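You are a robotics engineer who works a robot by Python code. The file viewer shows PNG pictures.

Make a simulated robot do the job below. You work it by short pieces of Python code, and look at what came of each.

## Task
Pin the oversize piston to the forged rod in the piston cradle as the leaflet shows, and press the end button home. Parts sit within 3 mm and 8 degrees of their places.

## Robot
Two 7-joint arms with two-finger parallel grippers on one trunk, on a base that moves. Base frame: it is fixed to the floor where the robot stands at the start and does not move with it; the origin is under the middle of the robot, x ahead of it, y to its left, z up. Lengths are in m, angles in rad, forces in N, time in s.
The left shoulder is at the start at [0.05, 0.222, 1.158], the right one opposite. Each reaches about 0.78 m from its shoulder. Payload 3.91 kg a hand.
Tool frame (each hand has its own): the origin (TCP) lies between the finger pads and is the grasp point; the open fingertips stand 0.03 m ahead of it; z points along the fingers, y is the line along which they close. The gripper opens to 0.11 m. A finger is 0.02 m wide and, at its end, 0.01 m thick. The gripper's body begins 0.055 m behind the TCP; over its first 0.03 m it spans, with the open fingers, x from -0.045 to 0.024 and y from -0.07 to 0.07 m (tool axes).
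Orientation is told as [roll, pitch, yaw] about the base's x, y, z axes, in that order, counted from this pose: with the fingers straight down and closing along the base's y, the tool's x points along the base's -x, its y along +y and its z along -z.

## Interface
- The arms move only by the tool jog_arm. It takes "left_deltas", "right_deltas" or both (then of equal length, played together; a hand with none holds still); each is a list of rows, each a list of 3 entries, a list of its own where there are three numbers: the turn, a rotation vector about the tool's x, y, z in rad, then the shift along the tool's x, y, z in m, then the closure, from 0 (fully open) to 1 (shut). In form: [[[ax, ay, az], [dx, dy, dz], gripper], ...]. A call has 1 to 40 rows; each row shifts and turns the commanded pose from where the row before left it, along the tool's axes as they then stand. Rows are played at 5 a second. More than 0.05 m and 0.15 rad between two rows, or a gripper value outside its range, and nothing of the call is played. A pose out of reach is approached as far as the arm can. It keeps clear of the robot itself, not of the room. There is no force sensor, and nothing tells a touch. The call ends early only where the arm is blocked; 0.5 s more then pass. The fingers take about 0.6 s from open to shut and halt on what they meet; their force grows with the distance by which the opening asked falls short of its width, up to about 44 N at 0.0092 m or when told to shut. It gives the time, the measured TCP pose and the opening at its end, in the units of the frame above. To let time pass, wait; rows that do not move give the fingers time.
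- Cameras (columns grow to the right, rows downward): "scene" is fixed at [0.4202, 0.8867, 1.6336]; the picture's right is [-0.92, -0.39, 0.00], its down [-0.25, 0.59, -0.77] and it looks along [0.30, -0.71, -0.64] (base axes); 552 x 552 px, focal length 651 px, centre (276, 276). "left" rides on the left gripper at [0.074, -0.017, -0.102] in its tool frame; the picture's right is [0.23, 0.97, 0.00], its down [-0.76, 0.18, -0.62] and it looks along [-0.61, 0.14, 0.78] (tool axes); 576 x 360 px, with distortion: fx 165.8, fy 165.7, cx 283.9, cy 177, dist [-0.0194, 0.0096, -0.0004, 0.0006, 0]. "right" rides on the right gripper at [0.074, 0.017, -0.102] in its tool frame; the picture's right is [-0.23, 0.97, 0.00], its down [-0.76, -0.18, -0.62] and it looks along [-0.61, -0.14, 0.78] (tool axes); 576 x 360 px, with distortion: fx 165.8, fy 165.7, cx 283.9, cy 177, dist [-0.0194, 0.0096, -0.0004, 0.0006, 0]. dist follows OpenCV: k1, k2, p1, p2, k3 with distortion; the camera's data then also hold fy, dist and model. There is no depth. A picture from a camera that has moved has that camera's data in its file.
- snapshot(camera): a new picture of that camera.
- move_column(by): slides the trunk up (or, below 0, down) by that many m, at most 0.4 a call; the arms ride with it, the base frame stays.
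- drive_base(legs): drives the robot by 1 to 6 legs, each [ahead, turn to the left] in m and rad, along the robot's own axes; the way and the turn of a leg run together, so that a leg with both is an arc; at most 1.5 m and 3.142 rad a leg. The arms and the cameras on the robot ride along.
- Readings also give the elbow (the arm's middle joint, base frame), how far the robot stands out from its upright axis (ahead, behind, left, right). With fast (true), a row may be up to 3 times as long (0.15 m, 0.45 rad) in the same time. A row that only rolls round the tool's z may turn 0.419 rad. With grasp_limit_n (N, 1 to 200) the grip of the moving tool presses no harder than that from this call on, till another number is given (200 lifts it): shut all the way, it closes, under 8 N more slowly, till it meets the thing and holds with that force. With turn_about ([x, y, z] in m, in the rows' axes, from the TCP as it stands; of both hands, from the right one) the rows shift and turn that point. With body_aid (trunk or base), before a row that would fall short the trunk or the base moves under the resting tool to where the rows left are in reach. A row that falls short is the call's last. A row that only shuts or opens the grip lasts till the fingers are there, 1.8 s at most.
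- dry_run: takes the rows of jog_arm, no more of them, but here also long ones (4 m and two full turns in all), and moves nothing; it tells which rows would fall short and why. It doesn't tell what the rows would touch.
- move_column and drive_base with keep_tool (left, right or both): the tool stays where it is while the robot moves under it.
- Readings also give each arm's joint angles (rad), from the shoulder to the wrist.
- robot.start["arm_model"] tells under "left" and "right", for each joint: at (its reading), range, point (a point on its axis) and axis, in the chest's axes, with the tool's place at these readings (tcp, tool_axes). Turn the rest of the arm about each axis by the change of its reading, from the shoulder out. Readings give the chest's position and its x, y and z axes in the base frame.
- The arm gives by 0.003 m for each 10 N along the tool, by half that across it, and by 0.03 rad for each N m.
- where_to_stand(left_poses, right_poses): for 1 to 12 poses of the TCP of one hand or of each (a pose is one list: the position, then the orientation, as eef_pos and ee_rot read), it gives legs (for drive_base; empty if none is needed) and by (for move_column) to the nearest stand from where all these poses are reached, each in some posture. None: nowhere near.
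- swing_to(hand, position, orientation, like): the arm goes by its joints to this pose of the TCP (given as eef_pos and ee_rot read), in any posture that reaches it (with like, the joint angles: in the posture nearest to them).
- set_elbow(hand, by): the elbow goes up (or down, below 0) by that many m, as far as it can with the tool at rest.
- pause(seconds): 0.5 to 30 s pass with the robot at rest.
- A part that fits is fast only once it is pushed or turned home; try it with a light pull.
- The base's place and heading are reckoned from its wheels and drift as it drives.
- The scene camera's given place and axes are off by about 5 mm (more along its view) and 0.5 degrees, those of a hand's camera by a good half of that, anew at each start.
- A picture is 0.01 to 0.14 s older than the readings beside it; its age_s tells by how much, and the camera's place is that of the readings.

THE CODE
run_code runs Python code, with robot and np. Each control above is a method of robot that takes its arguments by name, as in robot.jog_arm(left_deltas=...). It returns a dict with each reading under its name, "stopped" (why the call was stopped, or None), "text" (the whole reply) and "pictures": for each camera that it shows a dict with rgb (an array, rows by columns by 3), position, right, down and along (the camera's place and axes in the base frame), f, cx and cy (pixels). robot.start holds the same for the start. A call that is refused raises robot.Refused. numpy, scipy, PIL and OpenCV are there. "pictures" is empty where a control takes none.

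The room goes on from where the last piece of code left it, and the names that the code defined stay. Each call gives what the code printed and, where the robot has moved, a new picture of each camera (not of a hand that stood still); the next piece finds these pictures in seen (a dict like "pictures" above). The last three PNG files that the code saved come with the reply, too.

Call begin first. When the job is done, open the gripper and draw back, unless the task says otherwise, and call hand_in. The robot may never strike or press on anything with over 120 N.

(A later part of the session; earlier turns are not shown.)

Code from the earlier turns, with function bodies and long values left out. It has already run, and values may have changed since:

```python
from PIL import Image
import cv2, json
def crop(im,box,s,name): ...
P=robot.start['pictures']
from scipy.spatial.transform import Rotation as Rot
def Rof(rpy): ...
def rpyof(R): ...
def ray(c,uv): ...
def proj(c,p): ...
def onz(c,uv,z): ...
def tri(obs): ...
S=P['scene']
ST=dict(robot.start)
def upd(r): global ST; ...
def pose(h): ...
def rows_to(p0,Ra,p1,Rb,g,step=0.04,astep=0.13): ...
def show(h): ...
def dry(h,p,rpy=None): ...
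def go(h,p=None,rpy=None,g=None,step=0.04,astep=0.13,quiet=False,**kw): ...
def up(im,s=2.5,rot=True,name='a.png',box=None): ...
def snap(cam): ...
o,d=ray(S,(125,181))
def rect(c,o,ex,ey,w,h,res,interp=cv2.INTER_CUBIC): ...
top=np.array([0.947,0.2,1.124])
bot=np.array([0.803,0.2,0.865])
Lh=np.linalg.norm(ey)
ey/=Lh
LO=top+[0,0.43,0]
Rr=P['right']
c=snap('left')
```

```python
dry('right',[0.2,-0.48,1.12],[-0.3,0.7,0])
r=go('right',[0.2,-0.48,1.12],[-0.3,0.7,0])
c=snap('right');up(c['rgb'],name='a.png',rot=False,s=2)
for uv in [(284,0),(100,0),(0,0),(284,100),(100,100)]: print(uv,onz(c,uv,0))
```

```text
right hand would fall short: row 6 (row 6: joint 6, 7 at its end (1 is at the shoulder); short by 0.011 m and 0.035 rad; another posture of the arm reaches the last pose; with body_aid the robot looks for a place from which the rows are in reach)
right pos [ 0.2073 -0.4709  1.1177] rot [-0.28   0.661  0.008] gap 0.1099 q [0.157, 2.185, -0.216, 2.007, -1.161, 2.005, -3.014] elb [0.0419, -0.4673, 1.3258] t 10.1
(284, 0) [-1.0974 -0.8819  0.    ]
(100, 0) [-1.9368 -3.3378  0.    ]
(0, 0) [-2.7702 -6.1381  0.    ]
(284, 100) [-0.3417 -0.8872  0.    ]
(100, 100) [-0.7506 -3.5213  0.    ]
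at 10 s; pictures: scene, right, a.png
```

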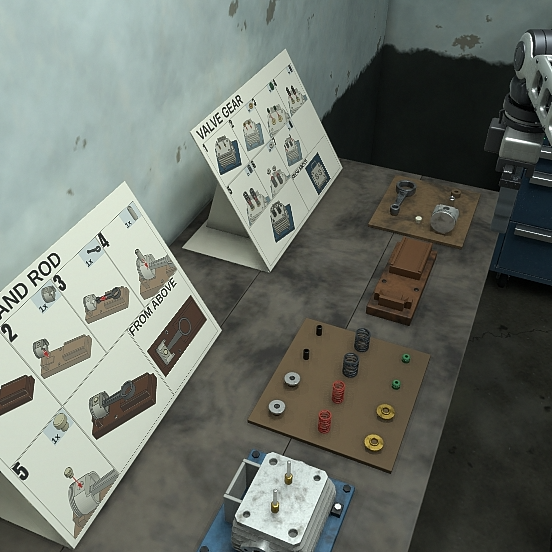

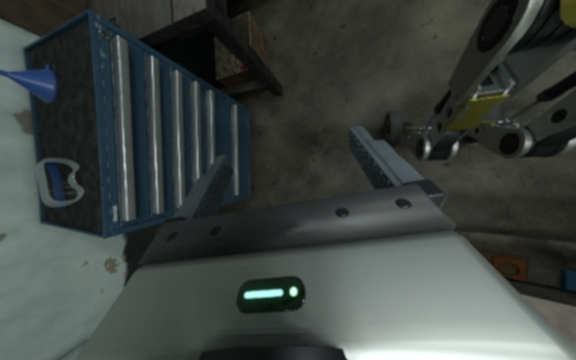

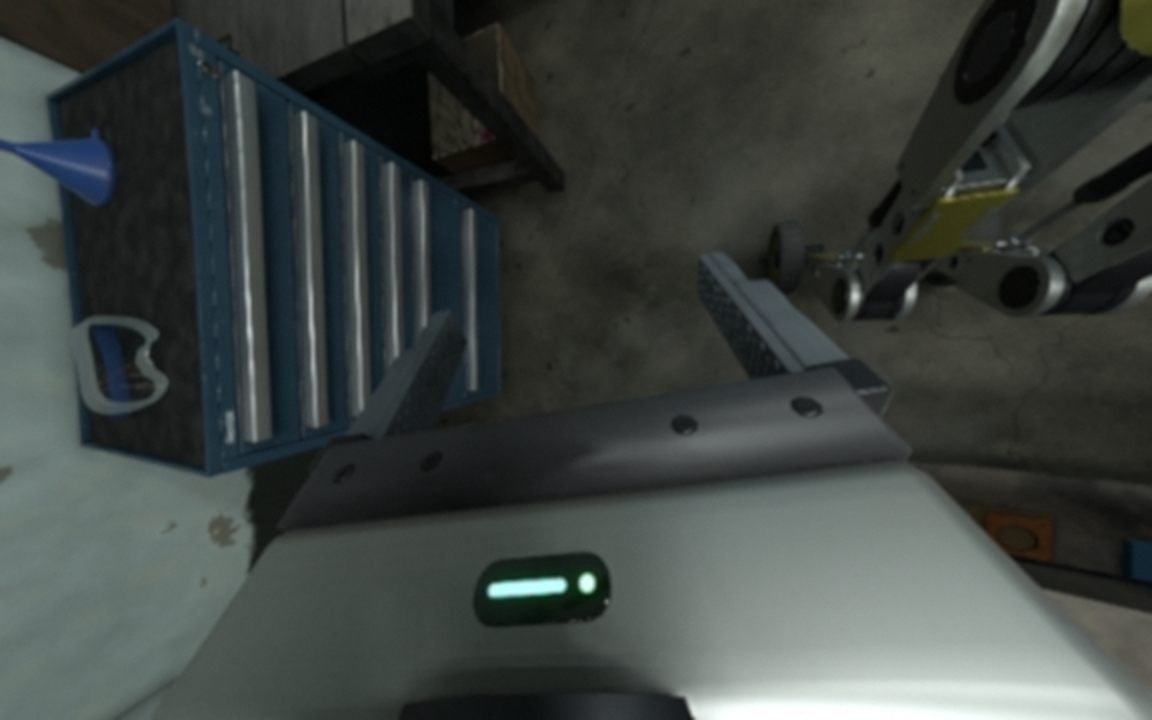

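```python
print(onz(c,(280,93),0))
r=go('right',[0.33,-0.30,1.13],[0,0,0])
r=upd(robot.drive_base(legs=[[0,-1.35],[0.30,0],[0,1.15]]));print(r['text'])
```

```text
[-0.4015 -0.9205  0.    ]
right pos [ 0.3322 -0.3012  1.1303] rot [ 0.001  0.004 -0.005] gap 0.1099 q [-0.08, 2.272, 0.325, 2.063, -0.855, 1.417, -2.553] elb [0.0837, -0.4465, 1.3539] t 11.7
time: 19.9
left_eef_pos: [0.4786, -0.3354, 1.1489]
left_ee_rot: [-0.003, 0.0, -0.203]
left_finger_gap: 0.1101
left_joint angles: [2.082, 0.363, -1.644, 1.552, -1.093, 1.686, -1.939]
left_elbow: [0.4172, -0.0562, 1.295]
right_eef_pos: [0.3212, -0.6596, 1.1288]
right_ee_rot: [0.004, 0.004, -0.206]
right_finger_gap: 0.1099
right_joint angles: [-0.082, 2.271, 0.33, 2.061, -0.855, 1.419, -2.56]
right_elbow: [0.0524, -0.7489, 1.3526]
trunk travel left (down, up): [-0.4, 0.083]
robot x, y, heading: [0.0574, -0.298, -0.212]
stands out: [0.465, 0.293, 0.369, 0.521]
chest position: [0.0579, -0.2976, 1.1588]
chest axes: [[0.9785, -0.2064, 0.0001], [0.2064, 0.9785, 0.0002], [-0.0001, -0.0002, 1.0]]
at 20 s; pictures: scene, right, left
```

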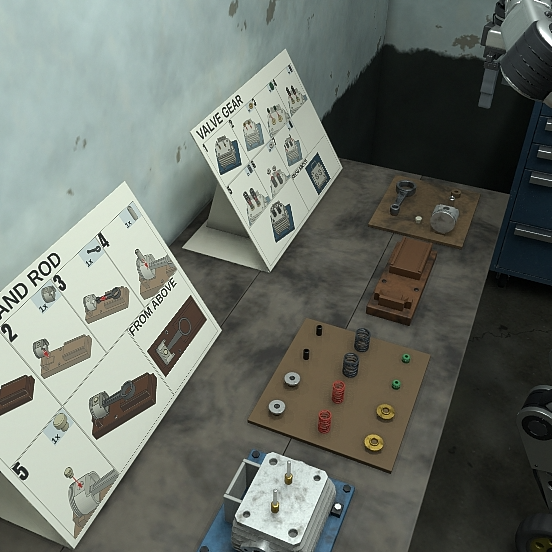

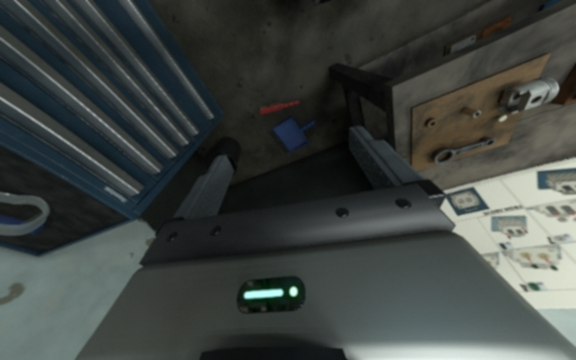

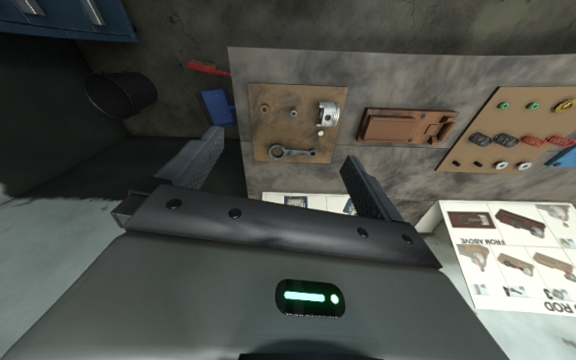

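```python
for yaw in (-1.57,0,1.57):
  for p in ([0.53,-0.26,0.90],[0.64,-0.34,0.88],[0.56,0.0,0.9]):
    print(yaw,p,end=' ');dry('left',p,[0,0,yaw])
AM=robot.start['arm_model']
def fk(h,q):
    m=AM[h];T=np.eye(4);pts=[]
    for i in range(7):
        a=np.array(m['axis'][i]);a=a/np.linalg.norm(a);pt=np.array(m['point'][i])
        pts.append(T[:3,:3]@pt+T[:3,3])
        Ri=Rot.from_rotvec(a*(q[i]-m['at'][i])).as_matrix();Ti=np.eye(4);Ti[:3,:3]=Ri;Ti[:3,3]=pt-Ri@pt;T=T@Ti
    C=np.array(ST['chest axes']).T;cp=np.array(ST['chest position'])
    return C@(T[:3,:3]@m['tcp']+T[:3,3])+cp, C@T[:3,:3]@np.array(m['tool_axes']).T, np.array(pts)@C.T+cp
a=fk('left',ST['left_joint angles']);print(a[0],rpyof(a[1]),a[2][3])
```

```text
-1.57 [0.53, -0.26, 0.9] left hand would fall short: row 9, 10, 11 (row 9: joint 7 at its end (1 is at the shoulder); short by 0.018 m and 0.087 rad; another posture of the arm reaches the last pose; with body_aid the robot looks for a place from which the rows are in reach)
-1.57 [0.64, -0.34, 0.88] left hand would fall short: row 7, 8, 9, 10, 11 (row 7: joint 7 at its end (1 is at the shoulder); short by 0.006 m and 0.035 rad; another posture of the arm reaches the last pose; with body_aid the robot looks for a place from which the rows are in reach)
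-1.57 [0.56, 0.0, 0.9] left hand would fall short: row 7, 8, 9, 10, 11 (row 7: joint 7 at its end (1 is at the shoulder); short by 0.028 m and 0.087 rad; another posture of the arm reaches the last pose; with body_aid the robot looks for a place from which the rows are in reach)
0 [0.53, -0.26, 0.9] every row is in reach
0 [0.64, -0.34, 0.88] every row is in reach
0 [0.56, 0.0, 0.9] every row is in reach
1.57 [0.53, -0.26, 0.9] every row is in reach
1.57 [0.64, -0.34, 0.88] every row is in reach
1.57 [0.56, 0.0, 0.9] every row is in reach
[ 0.4784 -0.3357  1.1502] [-0.0032  0.0003 -0.2055] [ 0.4148 -0.0569  1.2972]
at 20 s; pictures: scene
```

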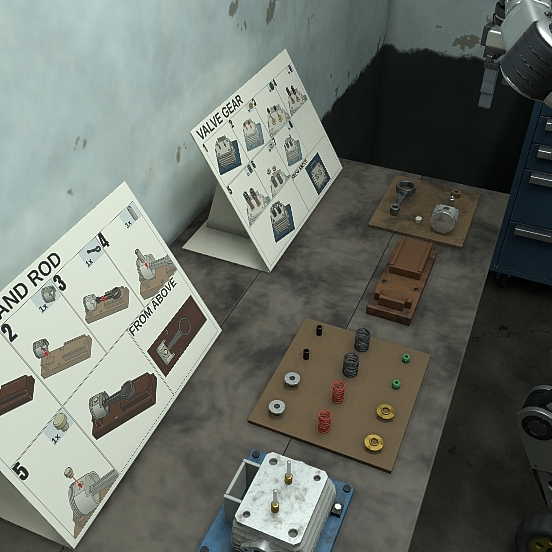

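```python
V={}
def view(name,cam='left'):
    c=snap(cam);c['tcp']=pose(cam);c['gap']=ST[cam+'_finger_gap'];c['cam']=cam;V[name]=c;return c
def topv(c,x0,x1,y0,y1,z,res=0.00025):
    # picture: up = +x, left = +y
    return rect(c,[x1,y1,z],[0,-1,0],[-1,0,0],y1-y0,x1-x0,res)
go('left',[0.56,-0.30,0.98],[0,0,0.2]);view('t1')
up(V['t1']['rgb'],box=(100,0,470,220),s=4,name='a.png')
go('left',[0.58,-0.05,0.98],[0,0,0.2]);view('c1')
up(V['c1']['rgb'],box=(100,0,470,220),s=4,name='b.png')
```

```text
left pos [ 0.5611 -0.2996  0.9786] rot [0.    0.002 0.197] gap 0.1101 q [1.805, 0.433, -1.869, 1.487, -1.339, 1.395, -1.737] elb [0.445, -0.0407, 1.2161] t 21.4
left pos [ 0.5786 -0.0499  0.9808] rot [-0.005  0.     0.196] gap 0.1101 q [1.857, 1.091, -1.916, 1.644, -1.442, 1.468, -2.213] elb [0.3542, 0.1293, 1.198] t 23.4
at 23 s; pictures: scene, left, a.png, b.png
```

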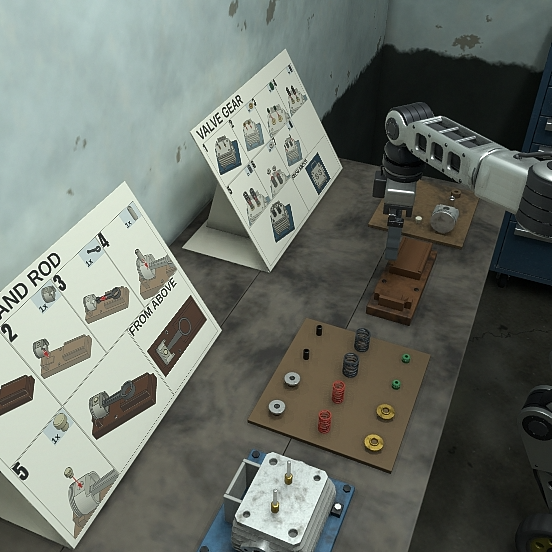

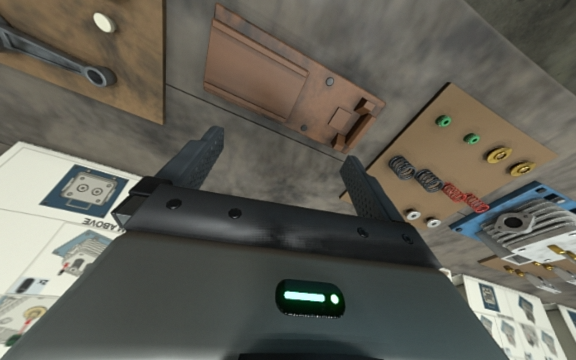

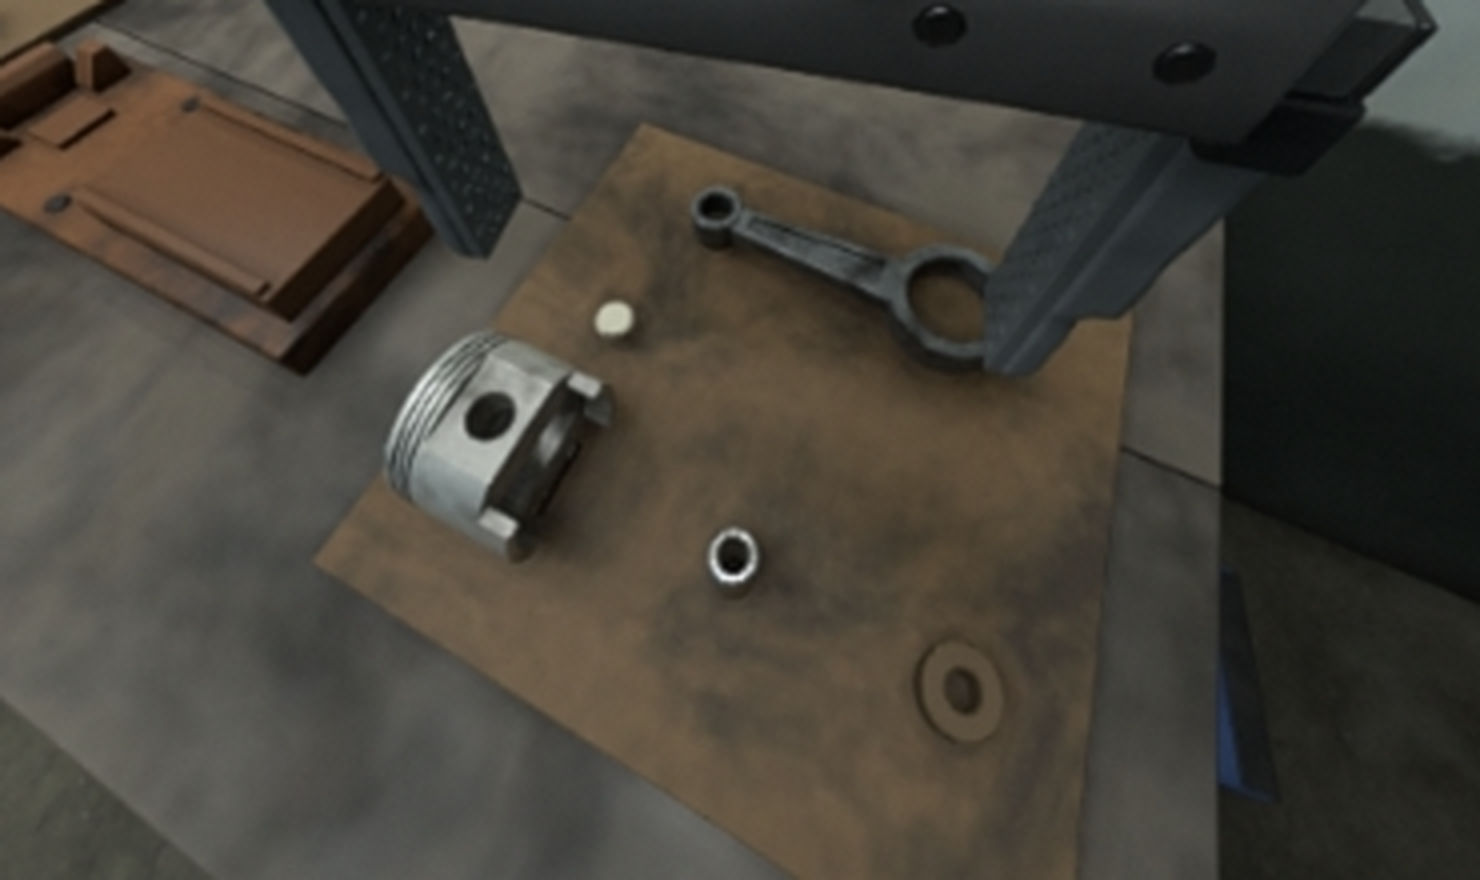

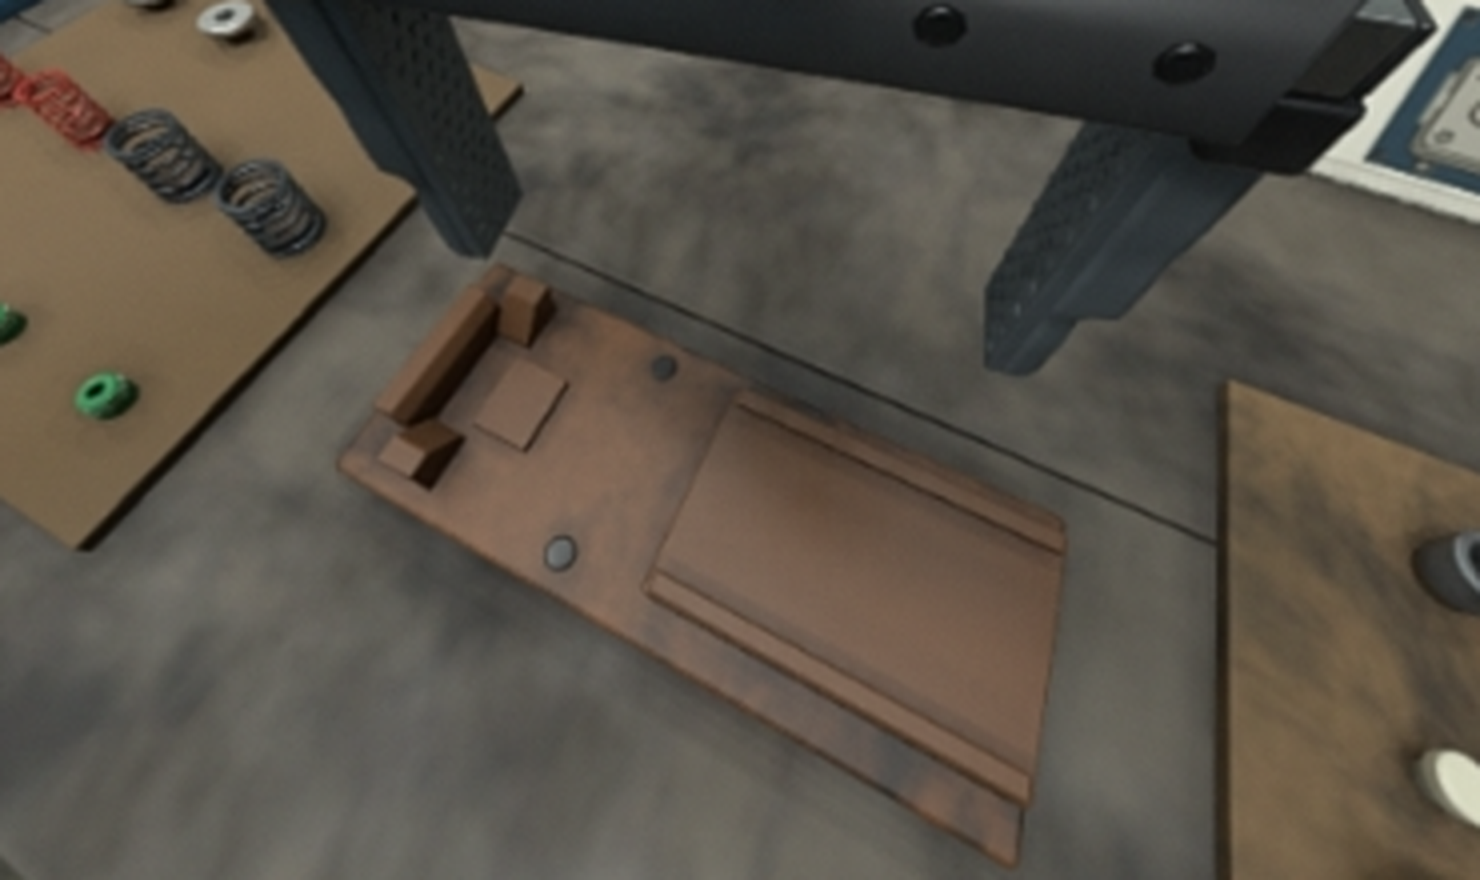

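```python
go('left',[0.56,-0.02,0.96],[0,0,1.57]);view('c2')
go('left',[0.53,-0.04,0.96],[0,0,2.8]);view('c3')
go('left',[0.56,-0.12,0.97],[0,0,1.57]);view('c4')
go('left',[0.56,-0.02,0.96],[0,0,-0.5]);view('c5')
for n,f in zip(['c2','c3','c5'],'abc'): up(V[n]['rgb'],box=(100,0,470,220),s=4,name=f+'.png',rot=False)
```

```text
left pos [ 0.5613 -0.0211  0.9594] rot [-0.003 -0.003  1.578] gap 0.1101 q [1.881, 1.19, -1.995, 1.721, -1.484, 1.421, -0.855] elb [0.329, 0.1473, 1.1893] t 26.0
left pos [ 0.529  -0.04    0.9616] rot [-0.004 -0.004  2.8  ] gap 0.1101 q [1.895, 1.229, -1.991, 1.874, -1.504, 1.436, 0.483] elb [0.3193, 0.1551, 1.1901] t 28.4
left pos [ 0.5594 -0.1207  0.969 ] rot [0.001 0.002 1.564] gap 0.1101 q [1.857, 0.956, -1.948, 1.74, -1.428, 1.405, -0.628] elb [0.3787, 0.1019, 1.2061] t 30.8
left pos [ 0.5603 -0.0194  0.9611] rot [ 0.    -0.005 -0.502] gap 0.1101 q [1.808, 1.208, -1.899, 1.721, -1.504, 1.449, -2.939] elb [0.33, 0.151, 1.1814] t 34.3
at 34 s; pictures: scene, left, a.png, b.png, c.png
```

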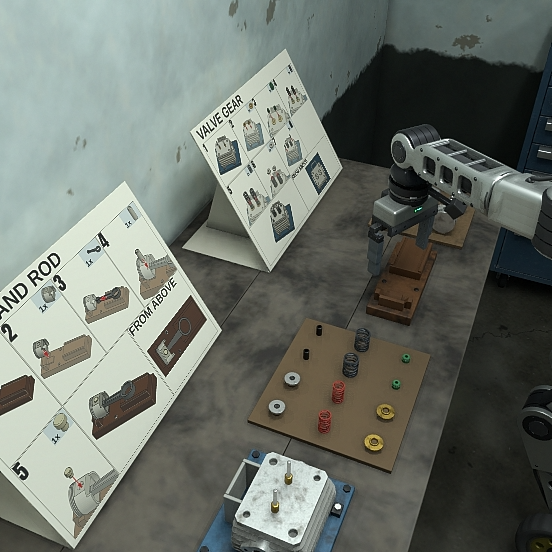

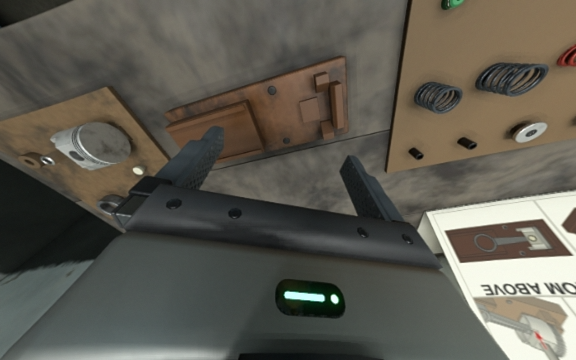

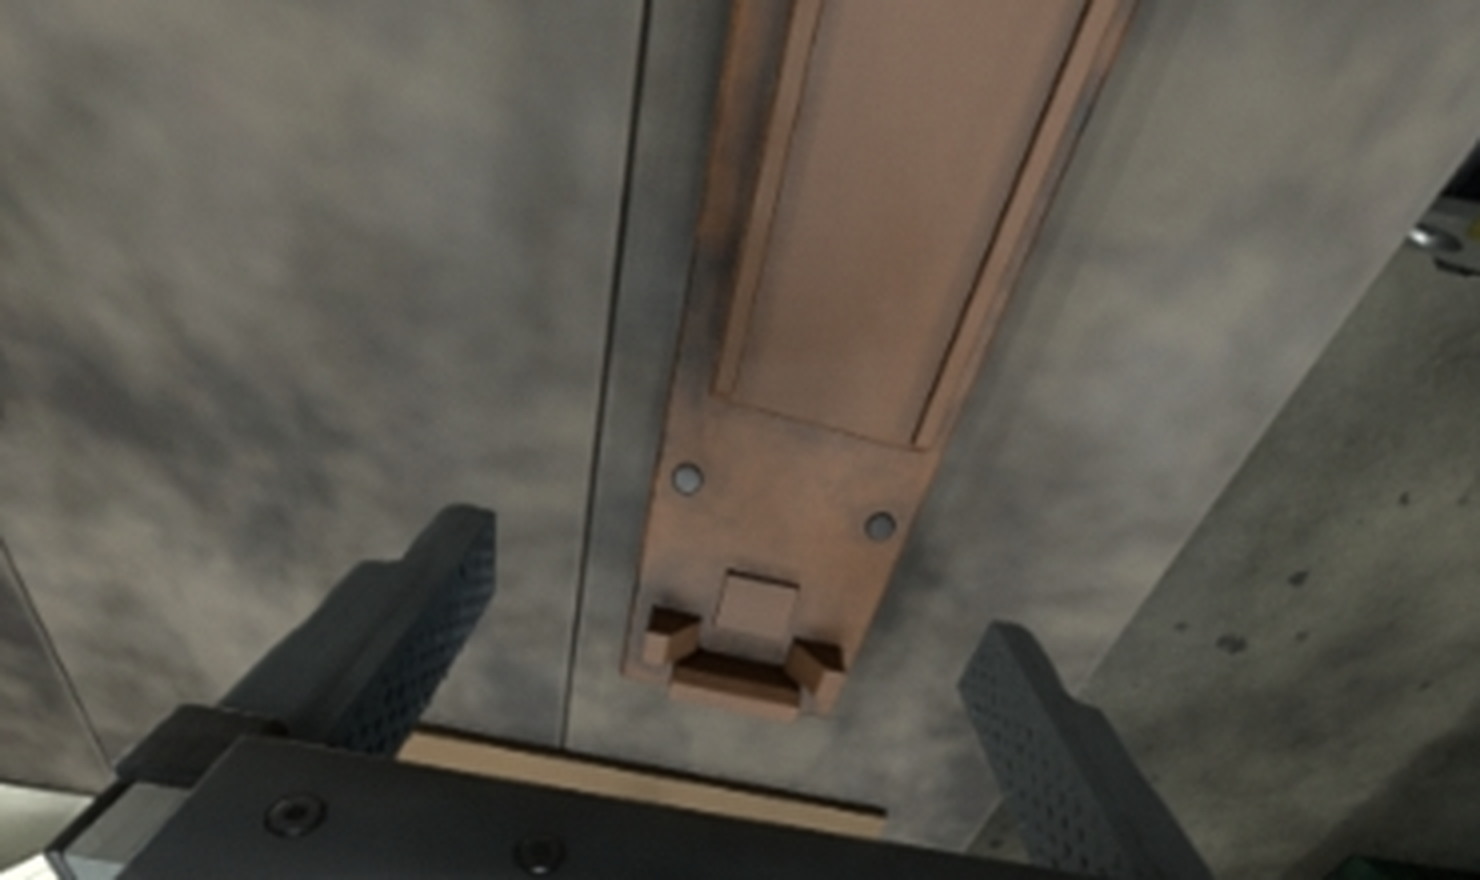

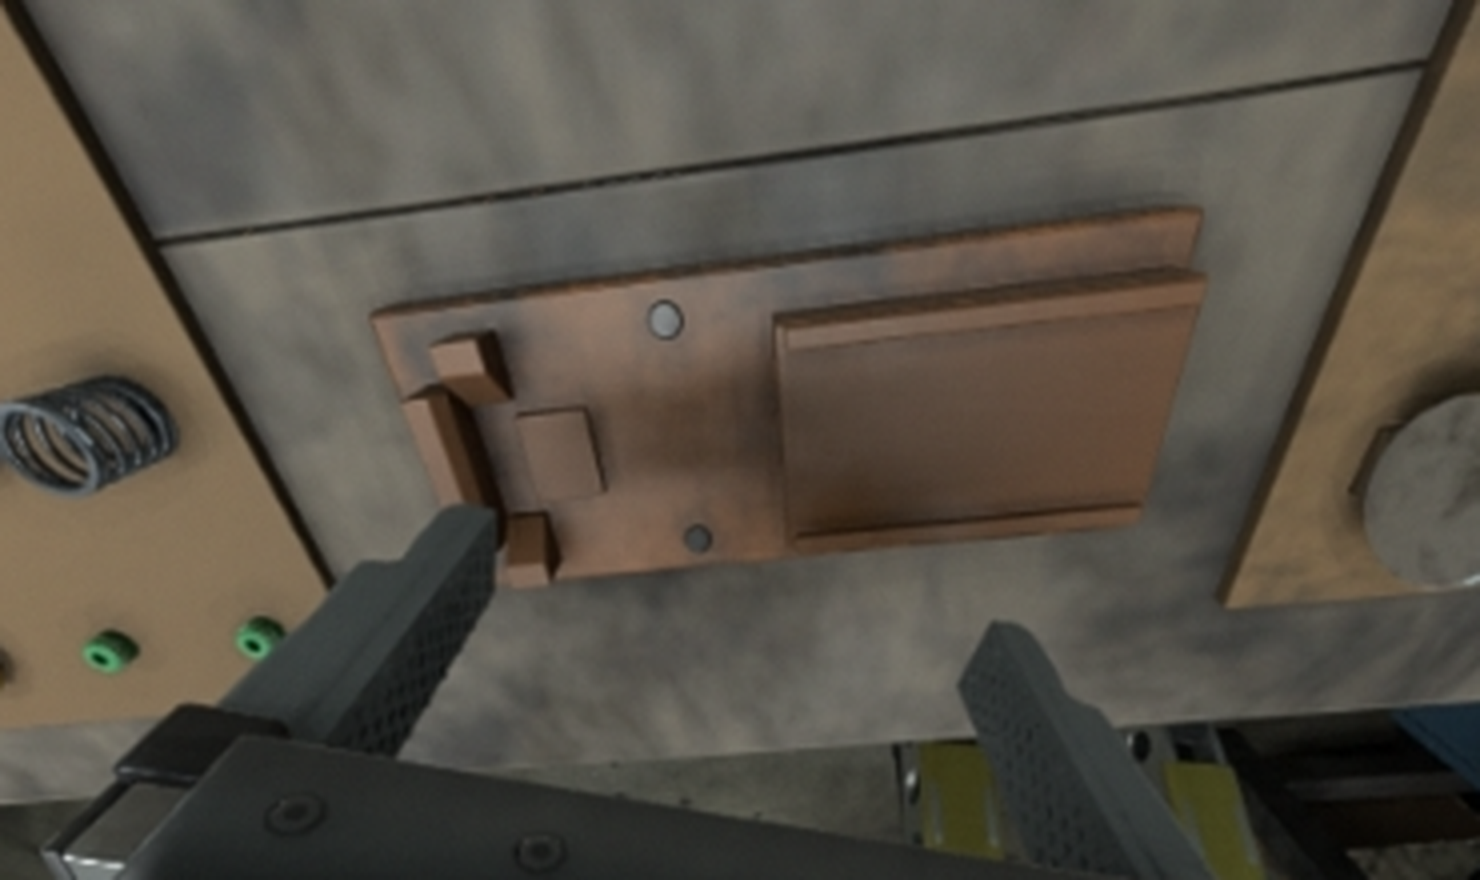

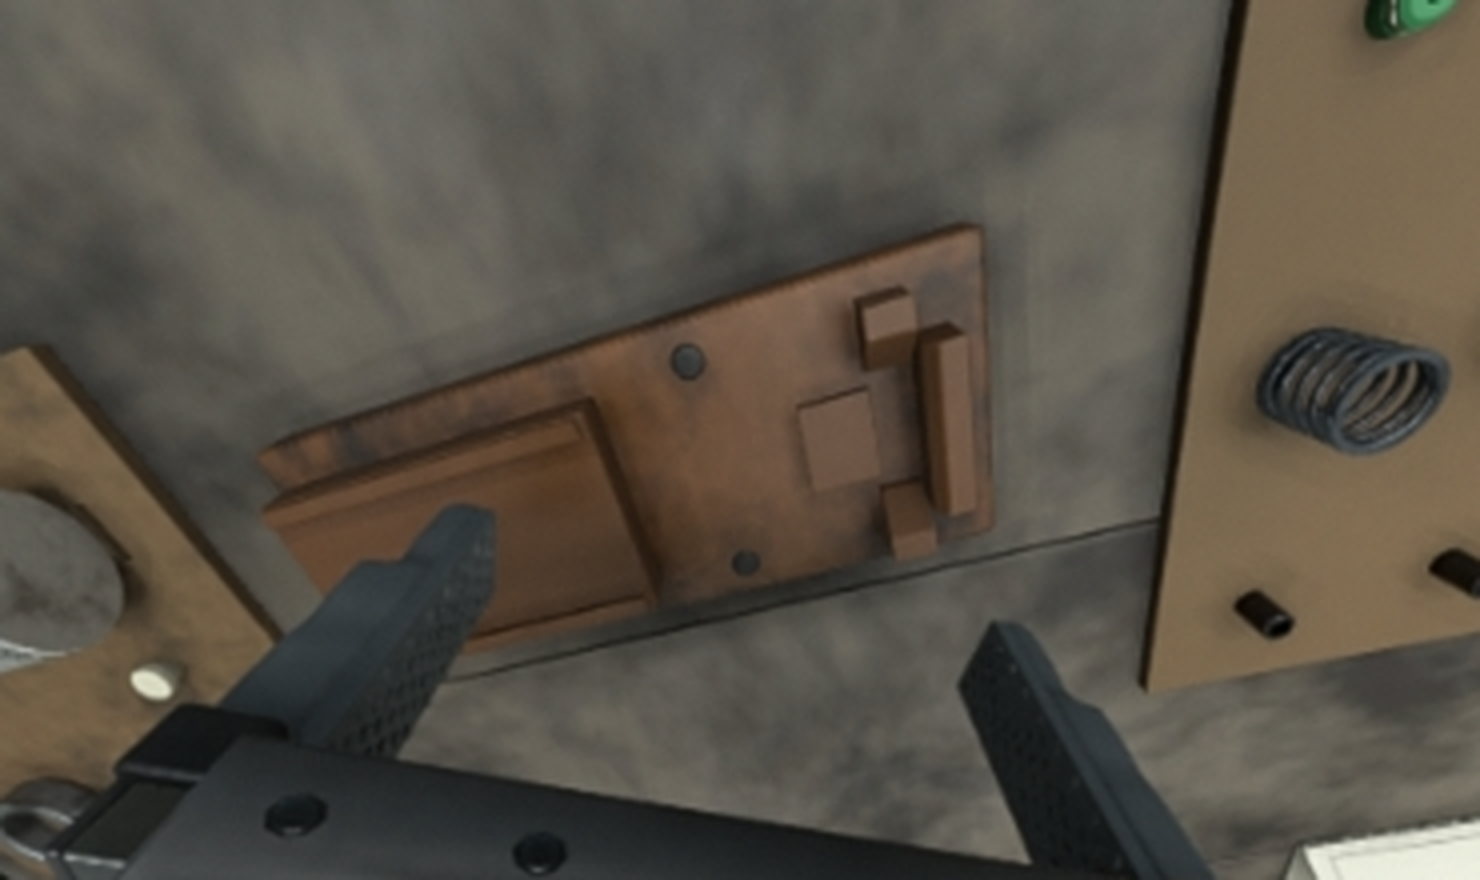

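```python
def px(X,Y,rot=False,box=(100,0,470,220),s=4):
    if rot: X=(box[2]-box[0])*s-X;Y=(box[3]-box[1])*s-Y
    return (box[0]+X/s-0.5,box[1]+Y/s-0.5)
OB={'sA':{'c1':px(561,553,1),'c2':px(880,526),'c3':px(698,538),'c5':px(688,361)},
'sB':{'c1':px(664,368,1),'c2':px(687,479),'c3':px(666,320),'c5':px(746,563)}}
for k,o in OB.items(): print(k,tri([(V[n],uv) for n,uv in o.items()]))
def look(target,yaw,tilt,dist):
    # tool pose with the given yaw, leaned by tilt about its y; TCP is dist short of target along the camera->TCP line
    R=Rof([0,0,yaw])@Rot.from_rotvec([0,tilt,0]).as_matrix()
    d=-np.array([0.074,-0.017,-0.102]);d/=np.linalg.norm(d)
    return np.array(target)-R@d*dist,R
go('left',[0.56,-0.03,0.96],[0,0.5,0.0]);view('c6')
go('left',[0.56,-0.05,0.96],[0,0.5,1.57]);view('c7')
go('left',[0.57,-0.01,0.94],[0,0,1.57]);view('c8')
go('left',[0.56,-0.06,1.04],[0,0,1.0]);view('c9')
for n,f in zip(['c6','c7','c8'],'abc'): up(V[n]['rgb'],box=(100,0,470,220),s=4,name=f+'.png',rot=False)
```

```text
sA (array([ 0.5184, -0.0233,  0.8685]), [array([-2.3, -0.3]), array([-1. ,  0.1]), array([-2.8,  1.2]), array([-1.9, -0.7])])
sB (array([ 0.5786, -0.0238,  0.8685]), [array([-2. , -0.1]), array([-0.8,  0. ]), array([-3.6,  1.5]), array([-1.6, -0.6])])
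left pos [ 0.5592 -0.0286  0.9612] rot [0.    0.504 0.008] gap 0.1101 q [1.728, 0.901, -1.962, 1.22, -1.145, 1.803, -2.641] elb [0.393, 0.0869, 1.1815] t 35.9
left pos [ 0.5612 -0.0516  0.9578] rot [0.003 0.504 1.573] gap 0.1101 q [1.831, 1.295, -2.0, 1.634, -1.038, 1.166, -1.183] elb [0.3078, 0.1676, 1.1729] t 38.9
left pos [ 0.5703 -0.0088  0.9404] rot [-0.006 -0.009  1.568] gap 0.1101 q [1.939, 1.161, -2.138, 1.663, -1.454, 1.335, -0.916] elb [0.3361, 0.1426, 1.1959] t 40.2
left pos [ 0.5608 -0.0606  1.04  ] rot [-0.001  0.007  0.995] gap 0.1101 q [2.07, 1.084, -1.983, 1.709, -1.337, 1.573, -1.361] elb [0.342, 0.1308, 1.227] t 41.6
at 42 s; pictures: scene, left, a.png, b.png, c.png
```

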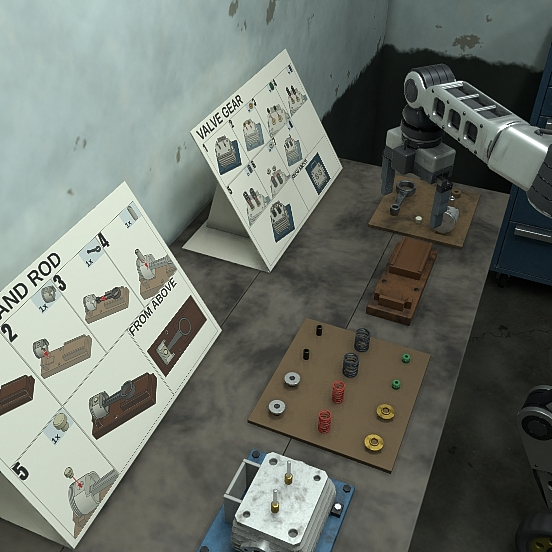

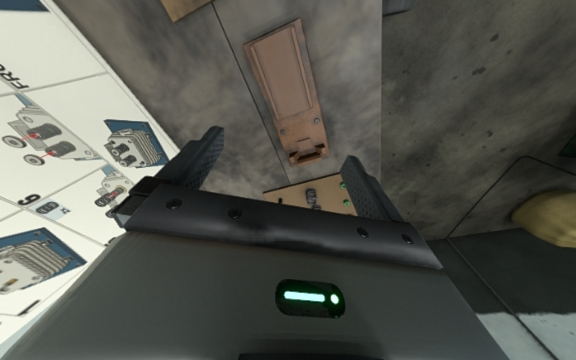

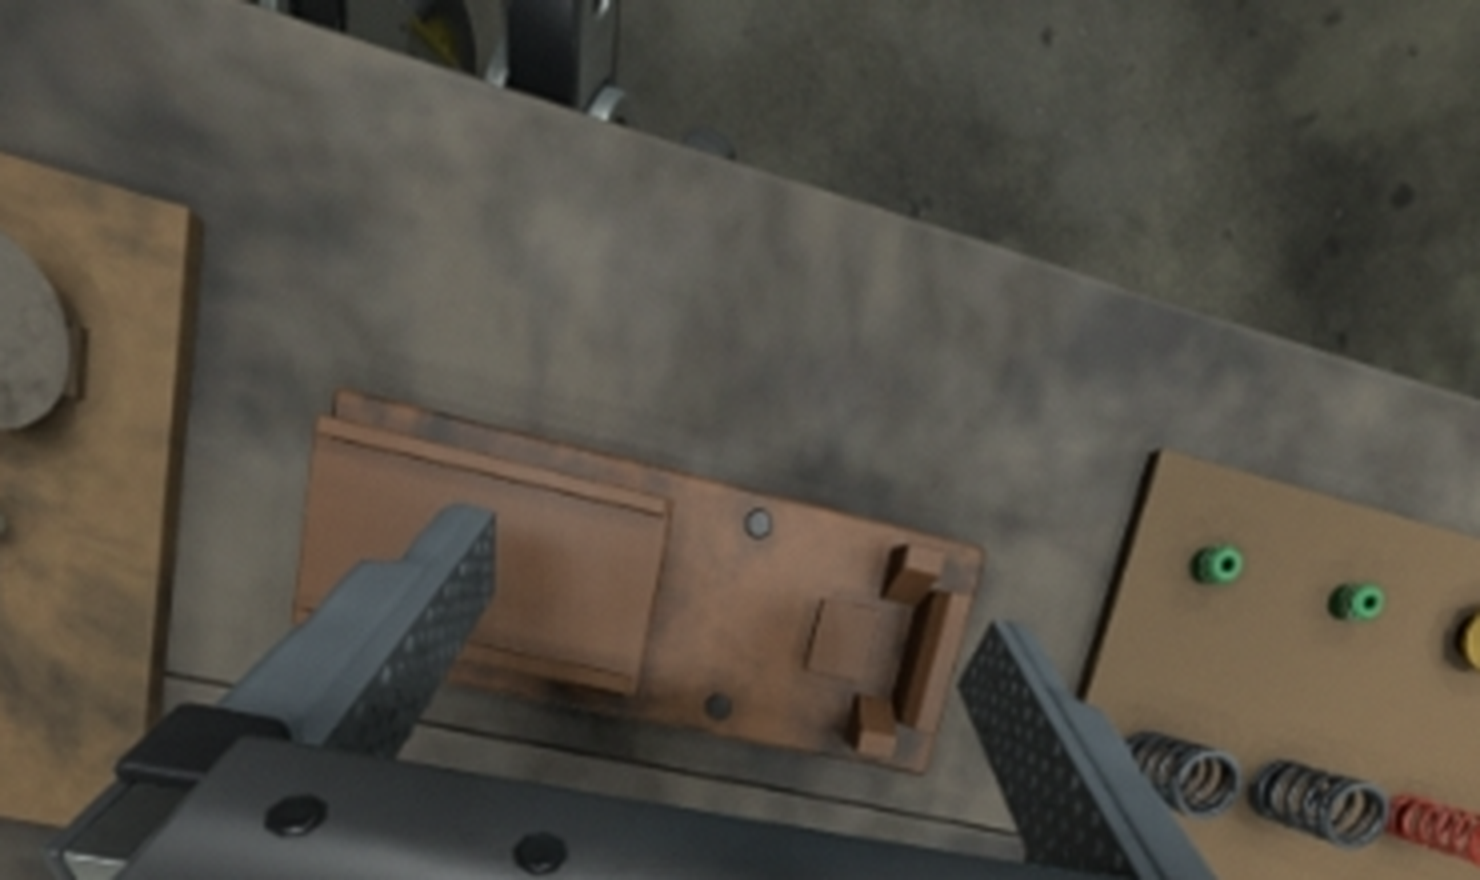

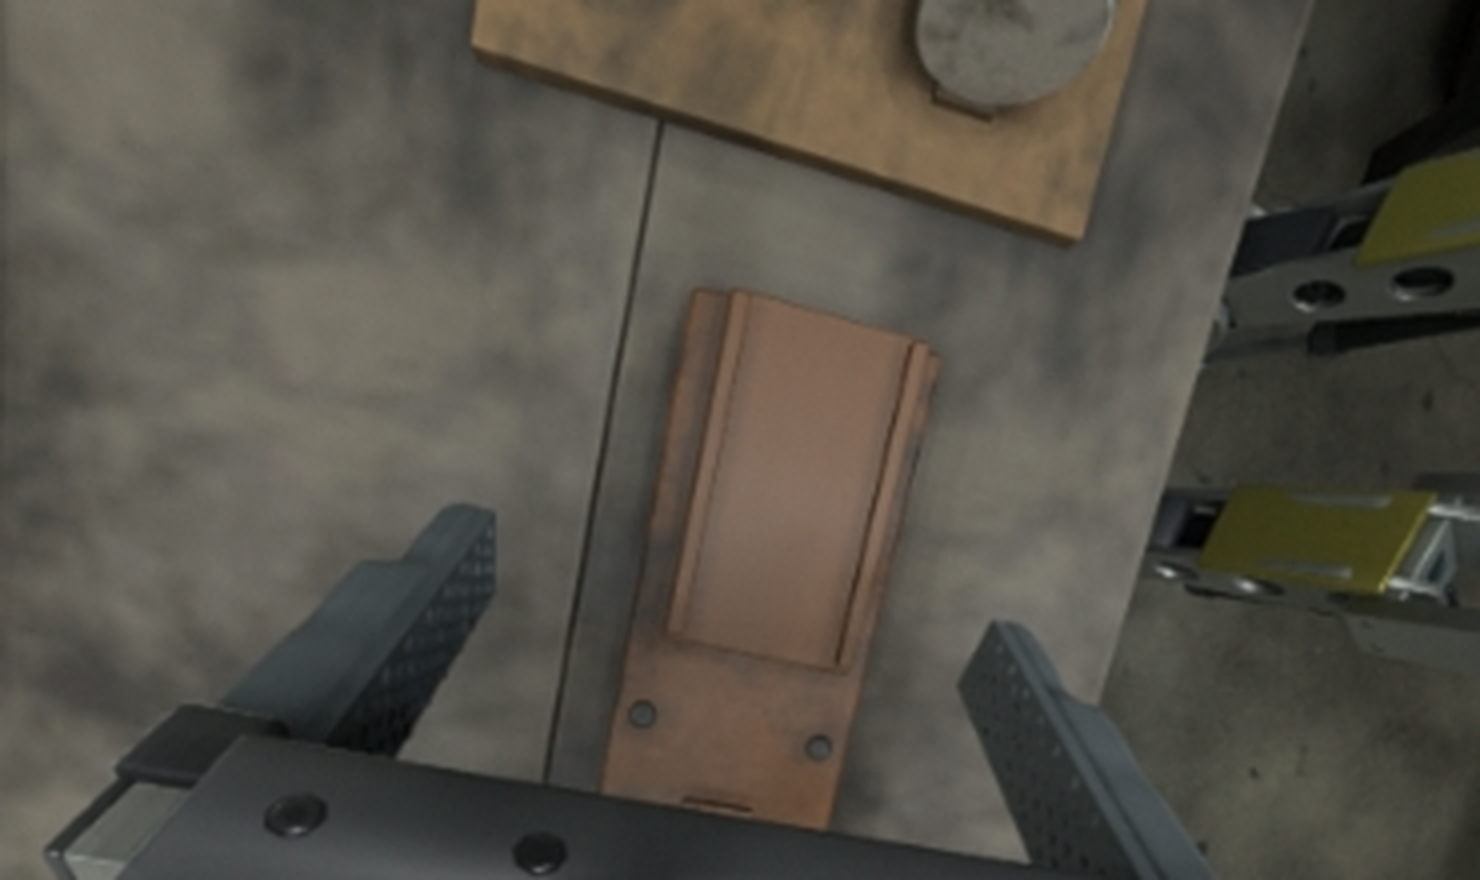

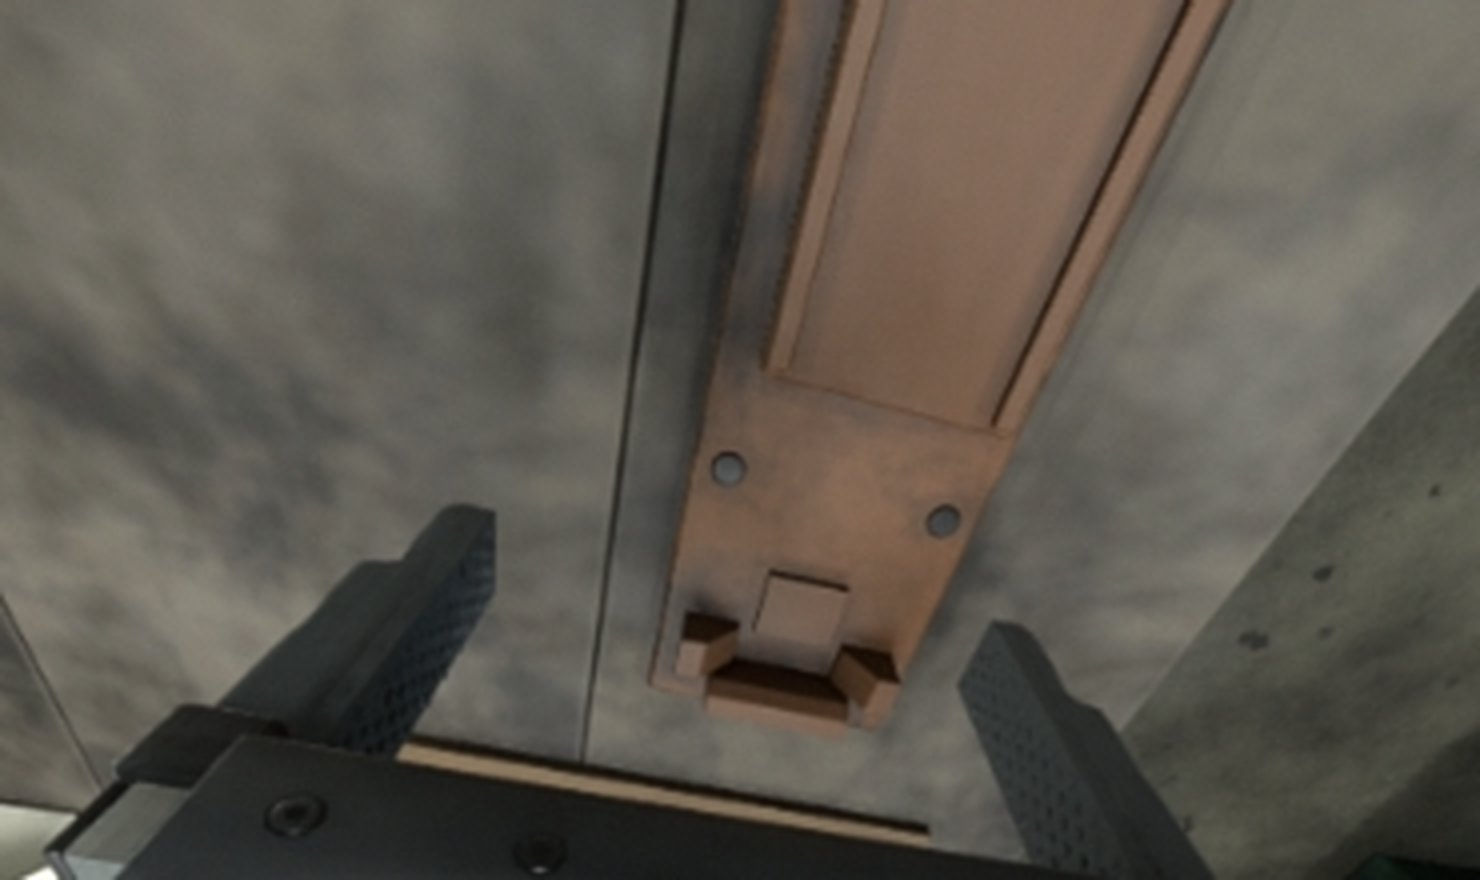

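```python
go('left',[0.55,-0.25,0.98],[0,0,1.57]);view('t2')
go('left',[0.55,-0.27,0.97],[0,0,2.9]);view('t3')
go('left',[0.63,-0.28,0.97],[0,0,1.57]);view('t5')
go('left',[0.56,-0.30,0.97],[0,0,-0.8]);view('t4')
for n,f in zip(['t2','t3','t4'],'abc'): up(V[n]['rgb'],box=(100,0,470,220),s=4,name=f+'.png',rot=False)
```

```text
left pos [ 0.5487 -0.2489  0.9794] rot [ 0.005 -0.003  1.578] gap 0.1101 q [1.913, 0.574, -2.004, 1.646, -1.288, 1.323, -0.382] elb [0.4261, 0.001, 1.2363] t 43.0
left pos [ 0.5502 -0.272   0.9706] rot [0.002 0.    2.896] gap 0.1101 q [1.963, 0.473, -2.117, 1.606, -1.213, 1.218, 0.934] elb [0.4288, -0.0231, 1.2531] t 45.7
left pos [ 0.63   -0.278   0.9688] rot [-0.001 -0.003  1.566] gap 0.1101 q [1.782, 0.358, -1.963, 1.157, -1.26, 1.37, -0.641] elb [0.4486, -0.0634, 1.2124] t 48.2
left pos [ 0.5619 -0.3008  0.9724] rot [-0.002 -0.004 -0.798] gap 0.1101 q [1.751, 0.442, -1.824, 1.491, -1.395, 1.405, -2.716] elb [0.4444, -0.04, 1.1992] t 52.3
at 52 s; pictures: scene, left, a.png, b.png, c.png
```

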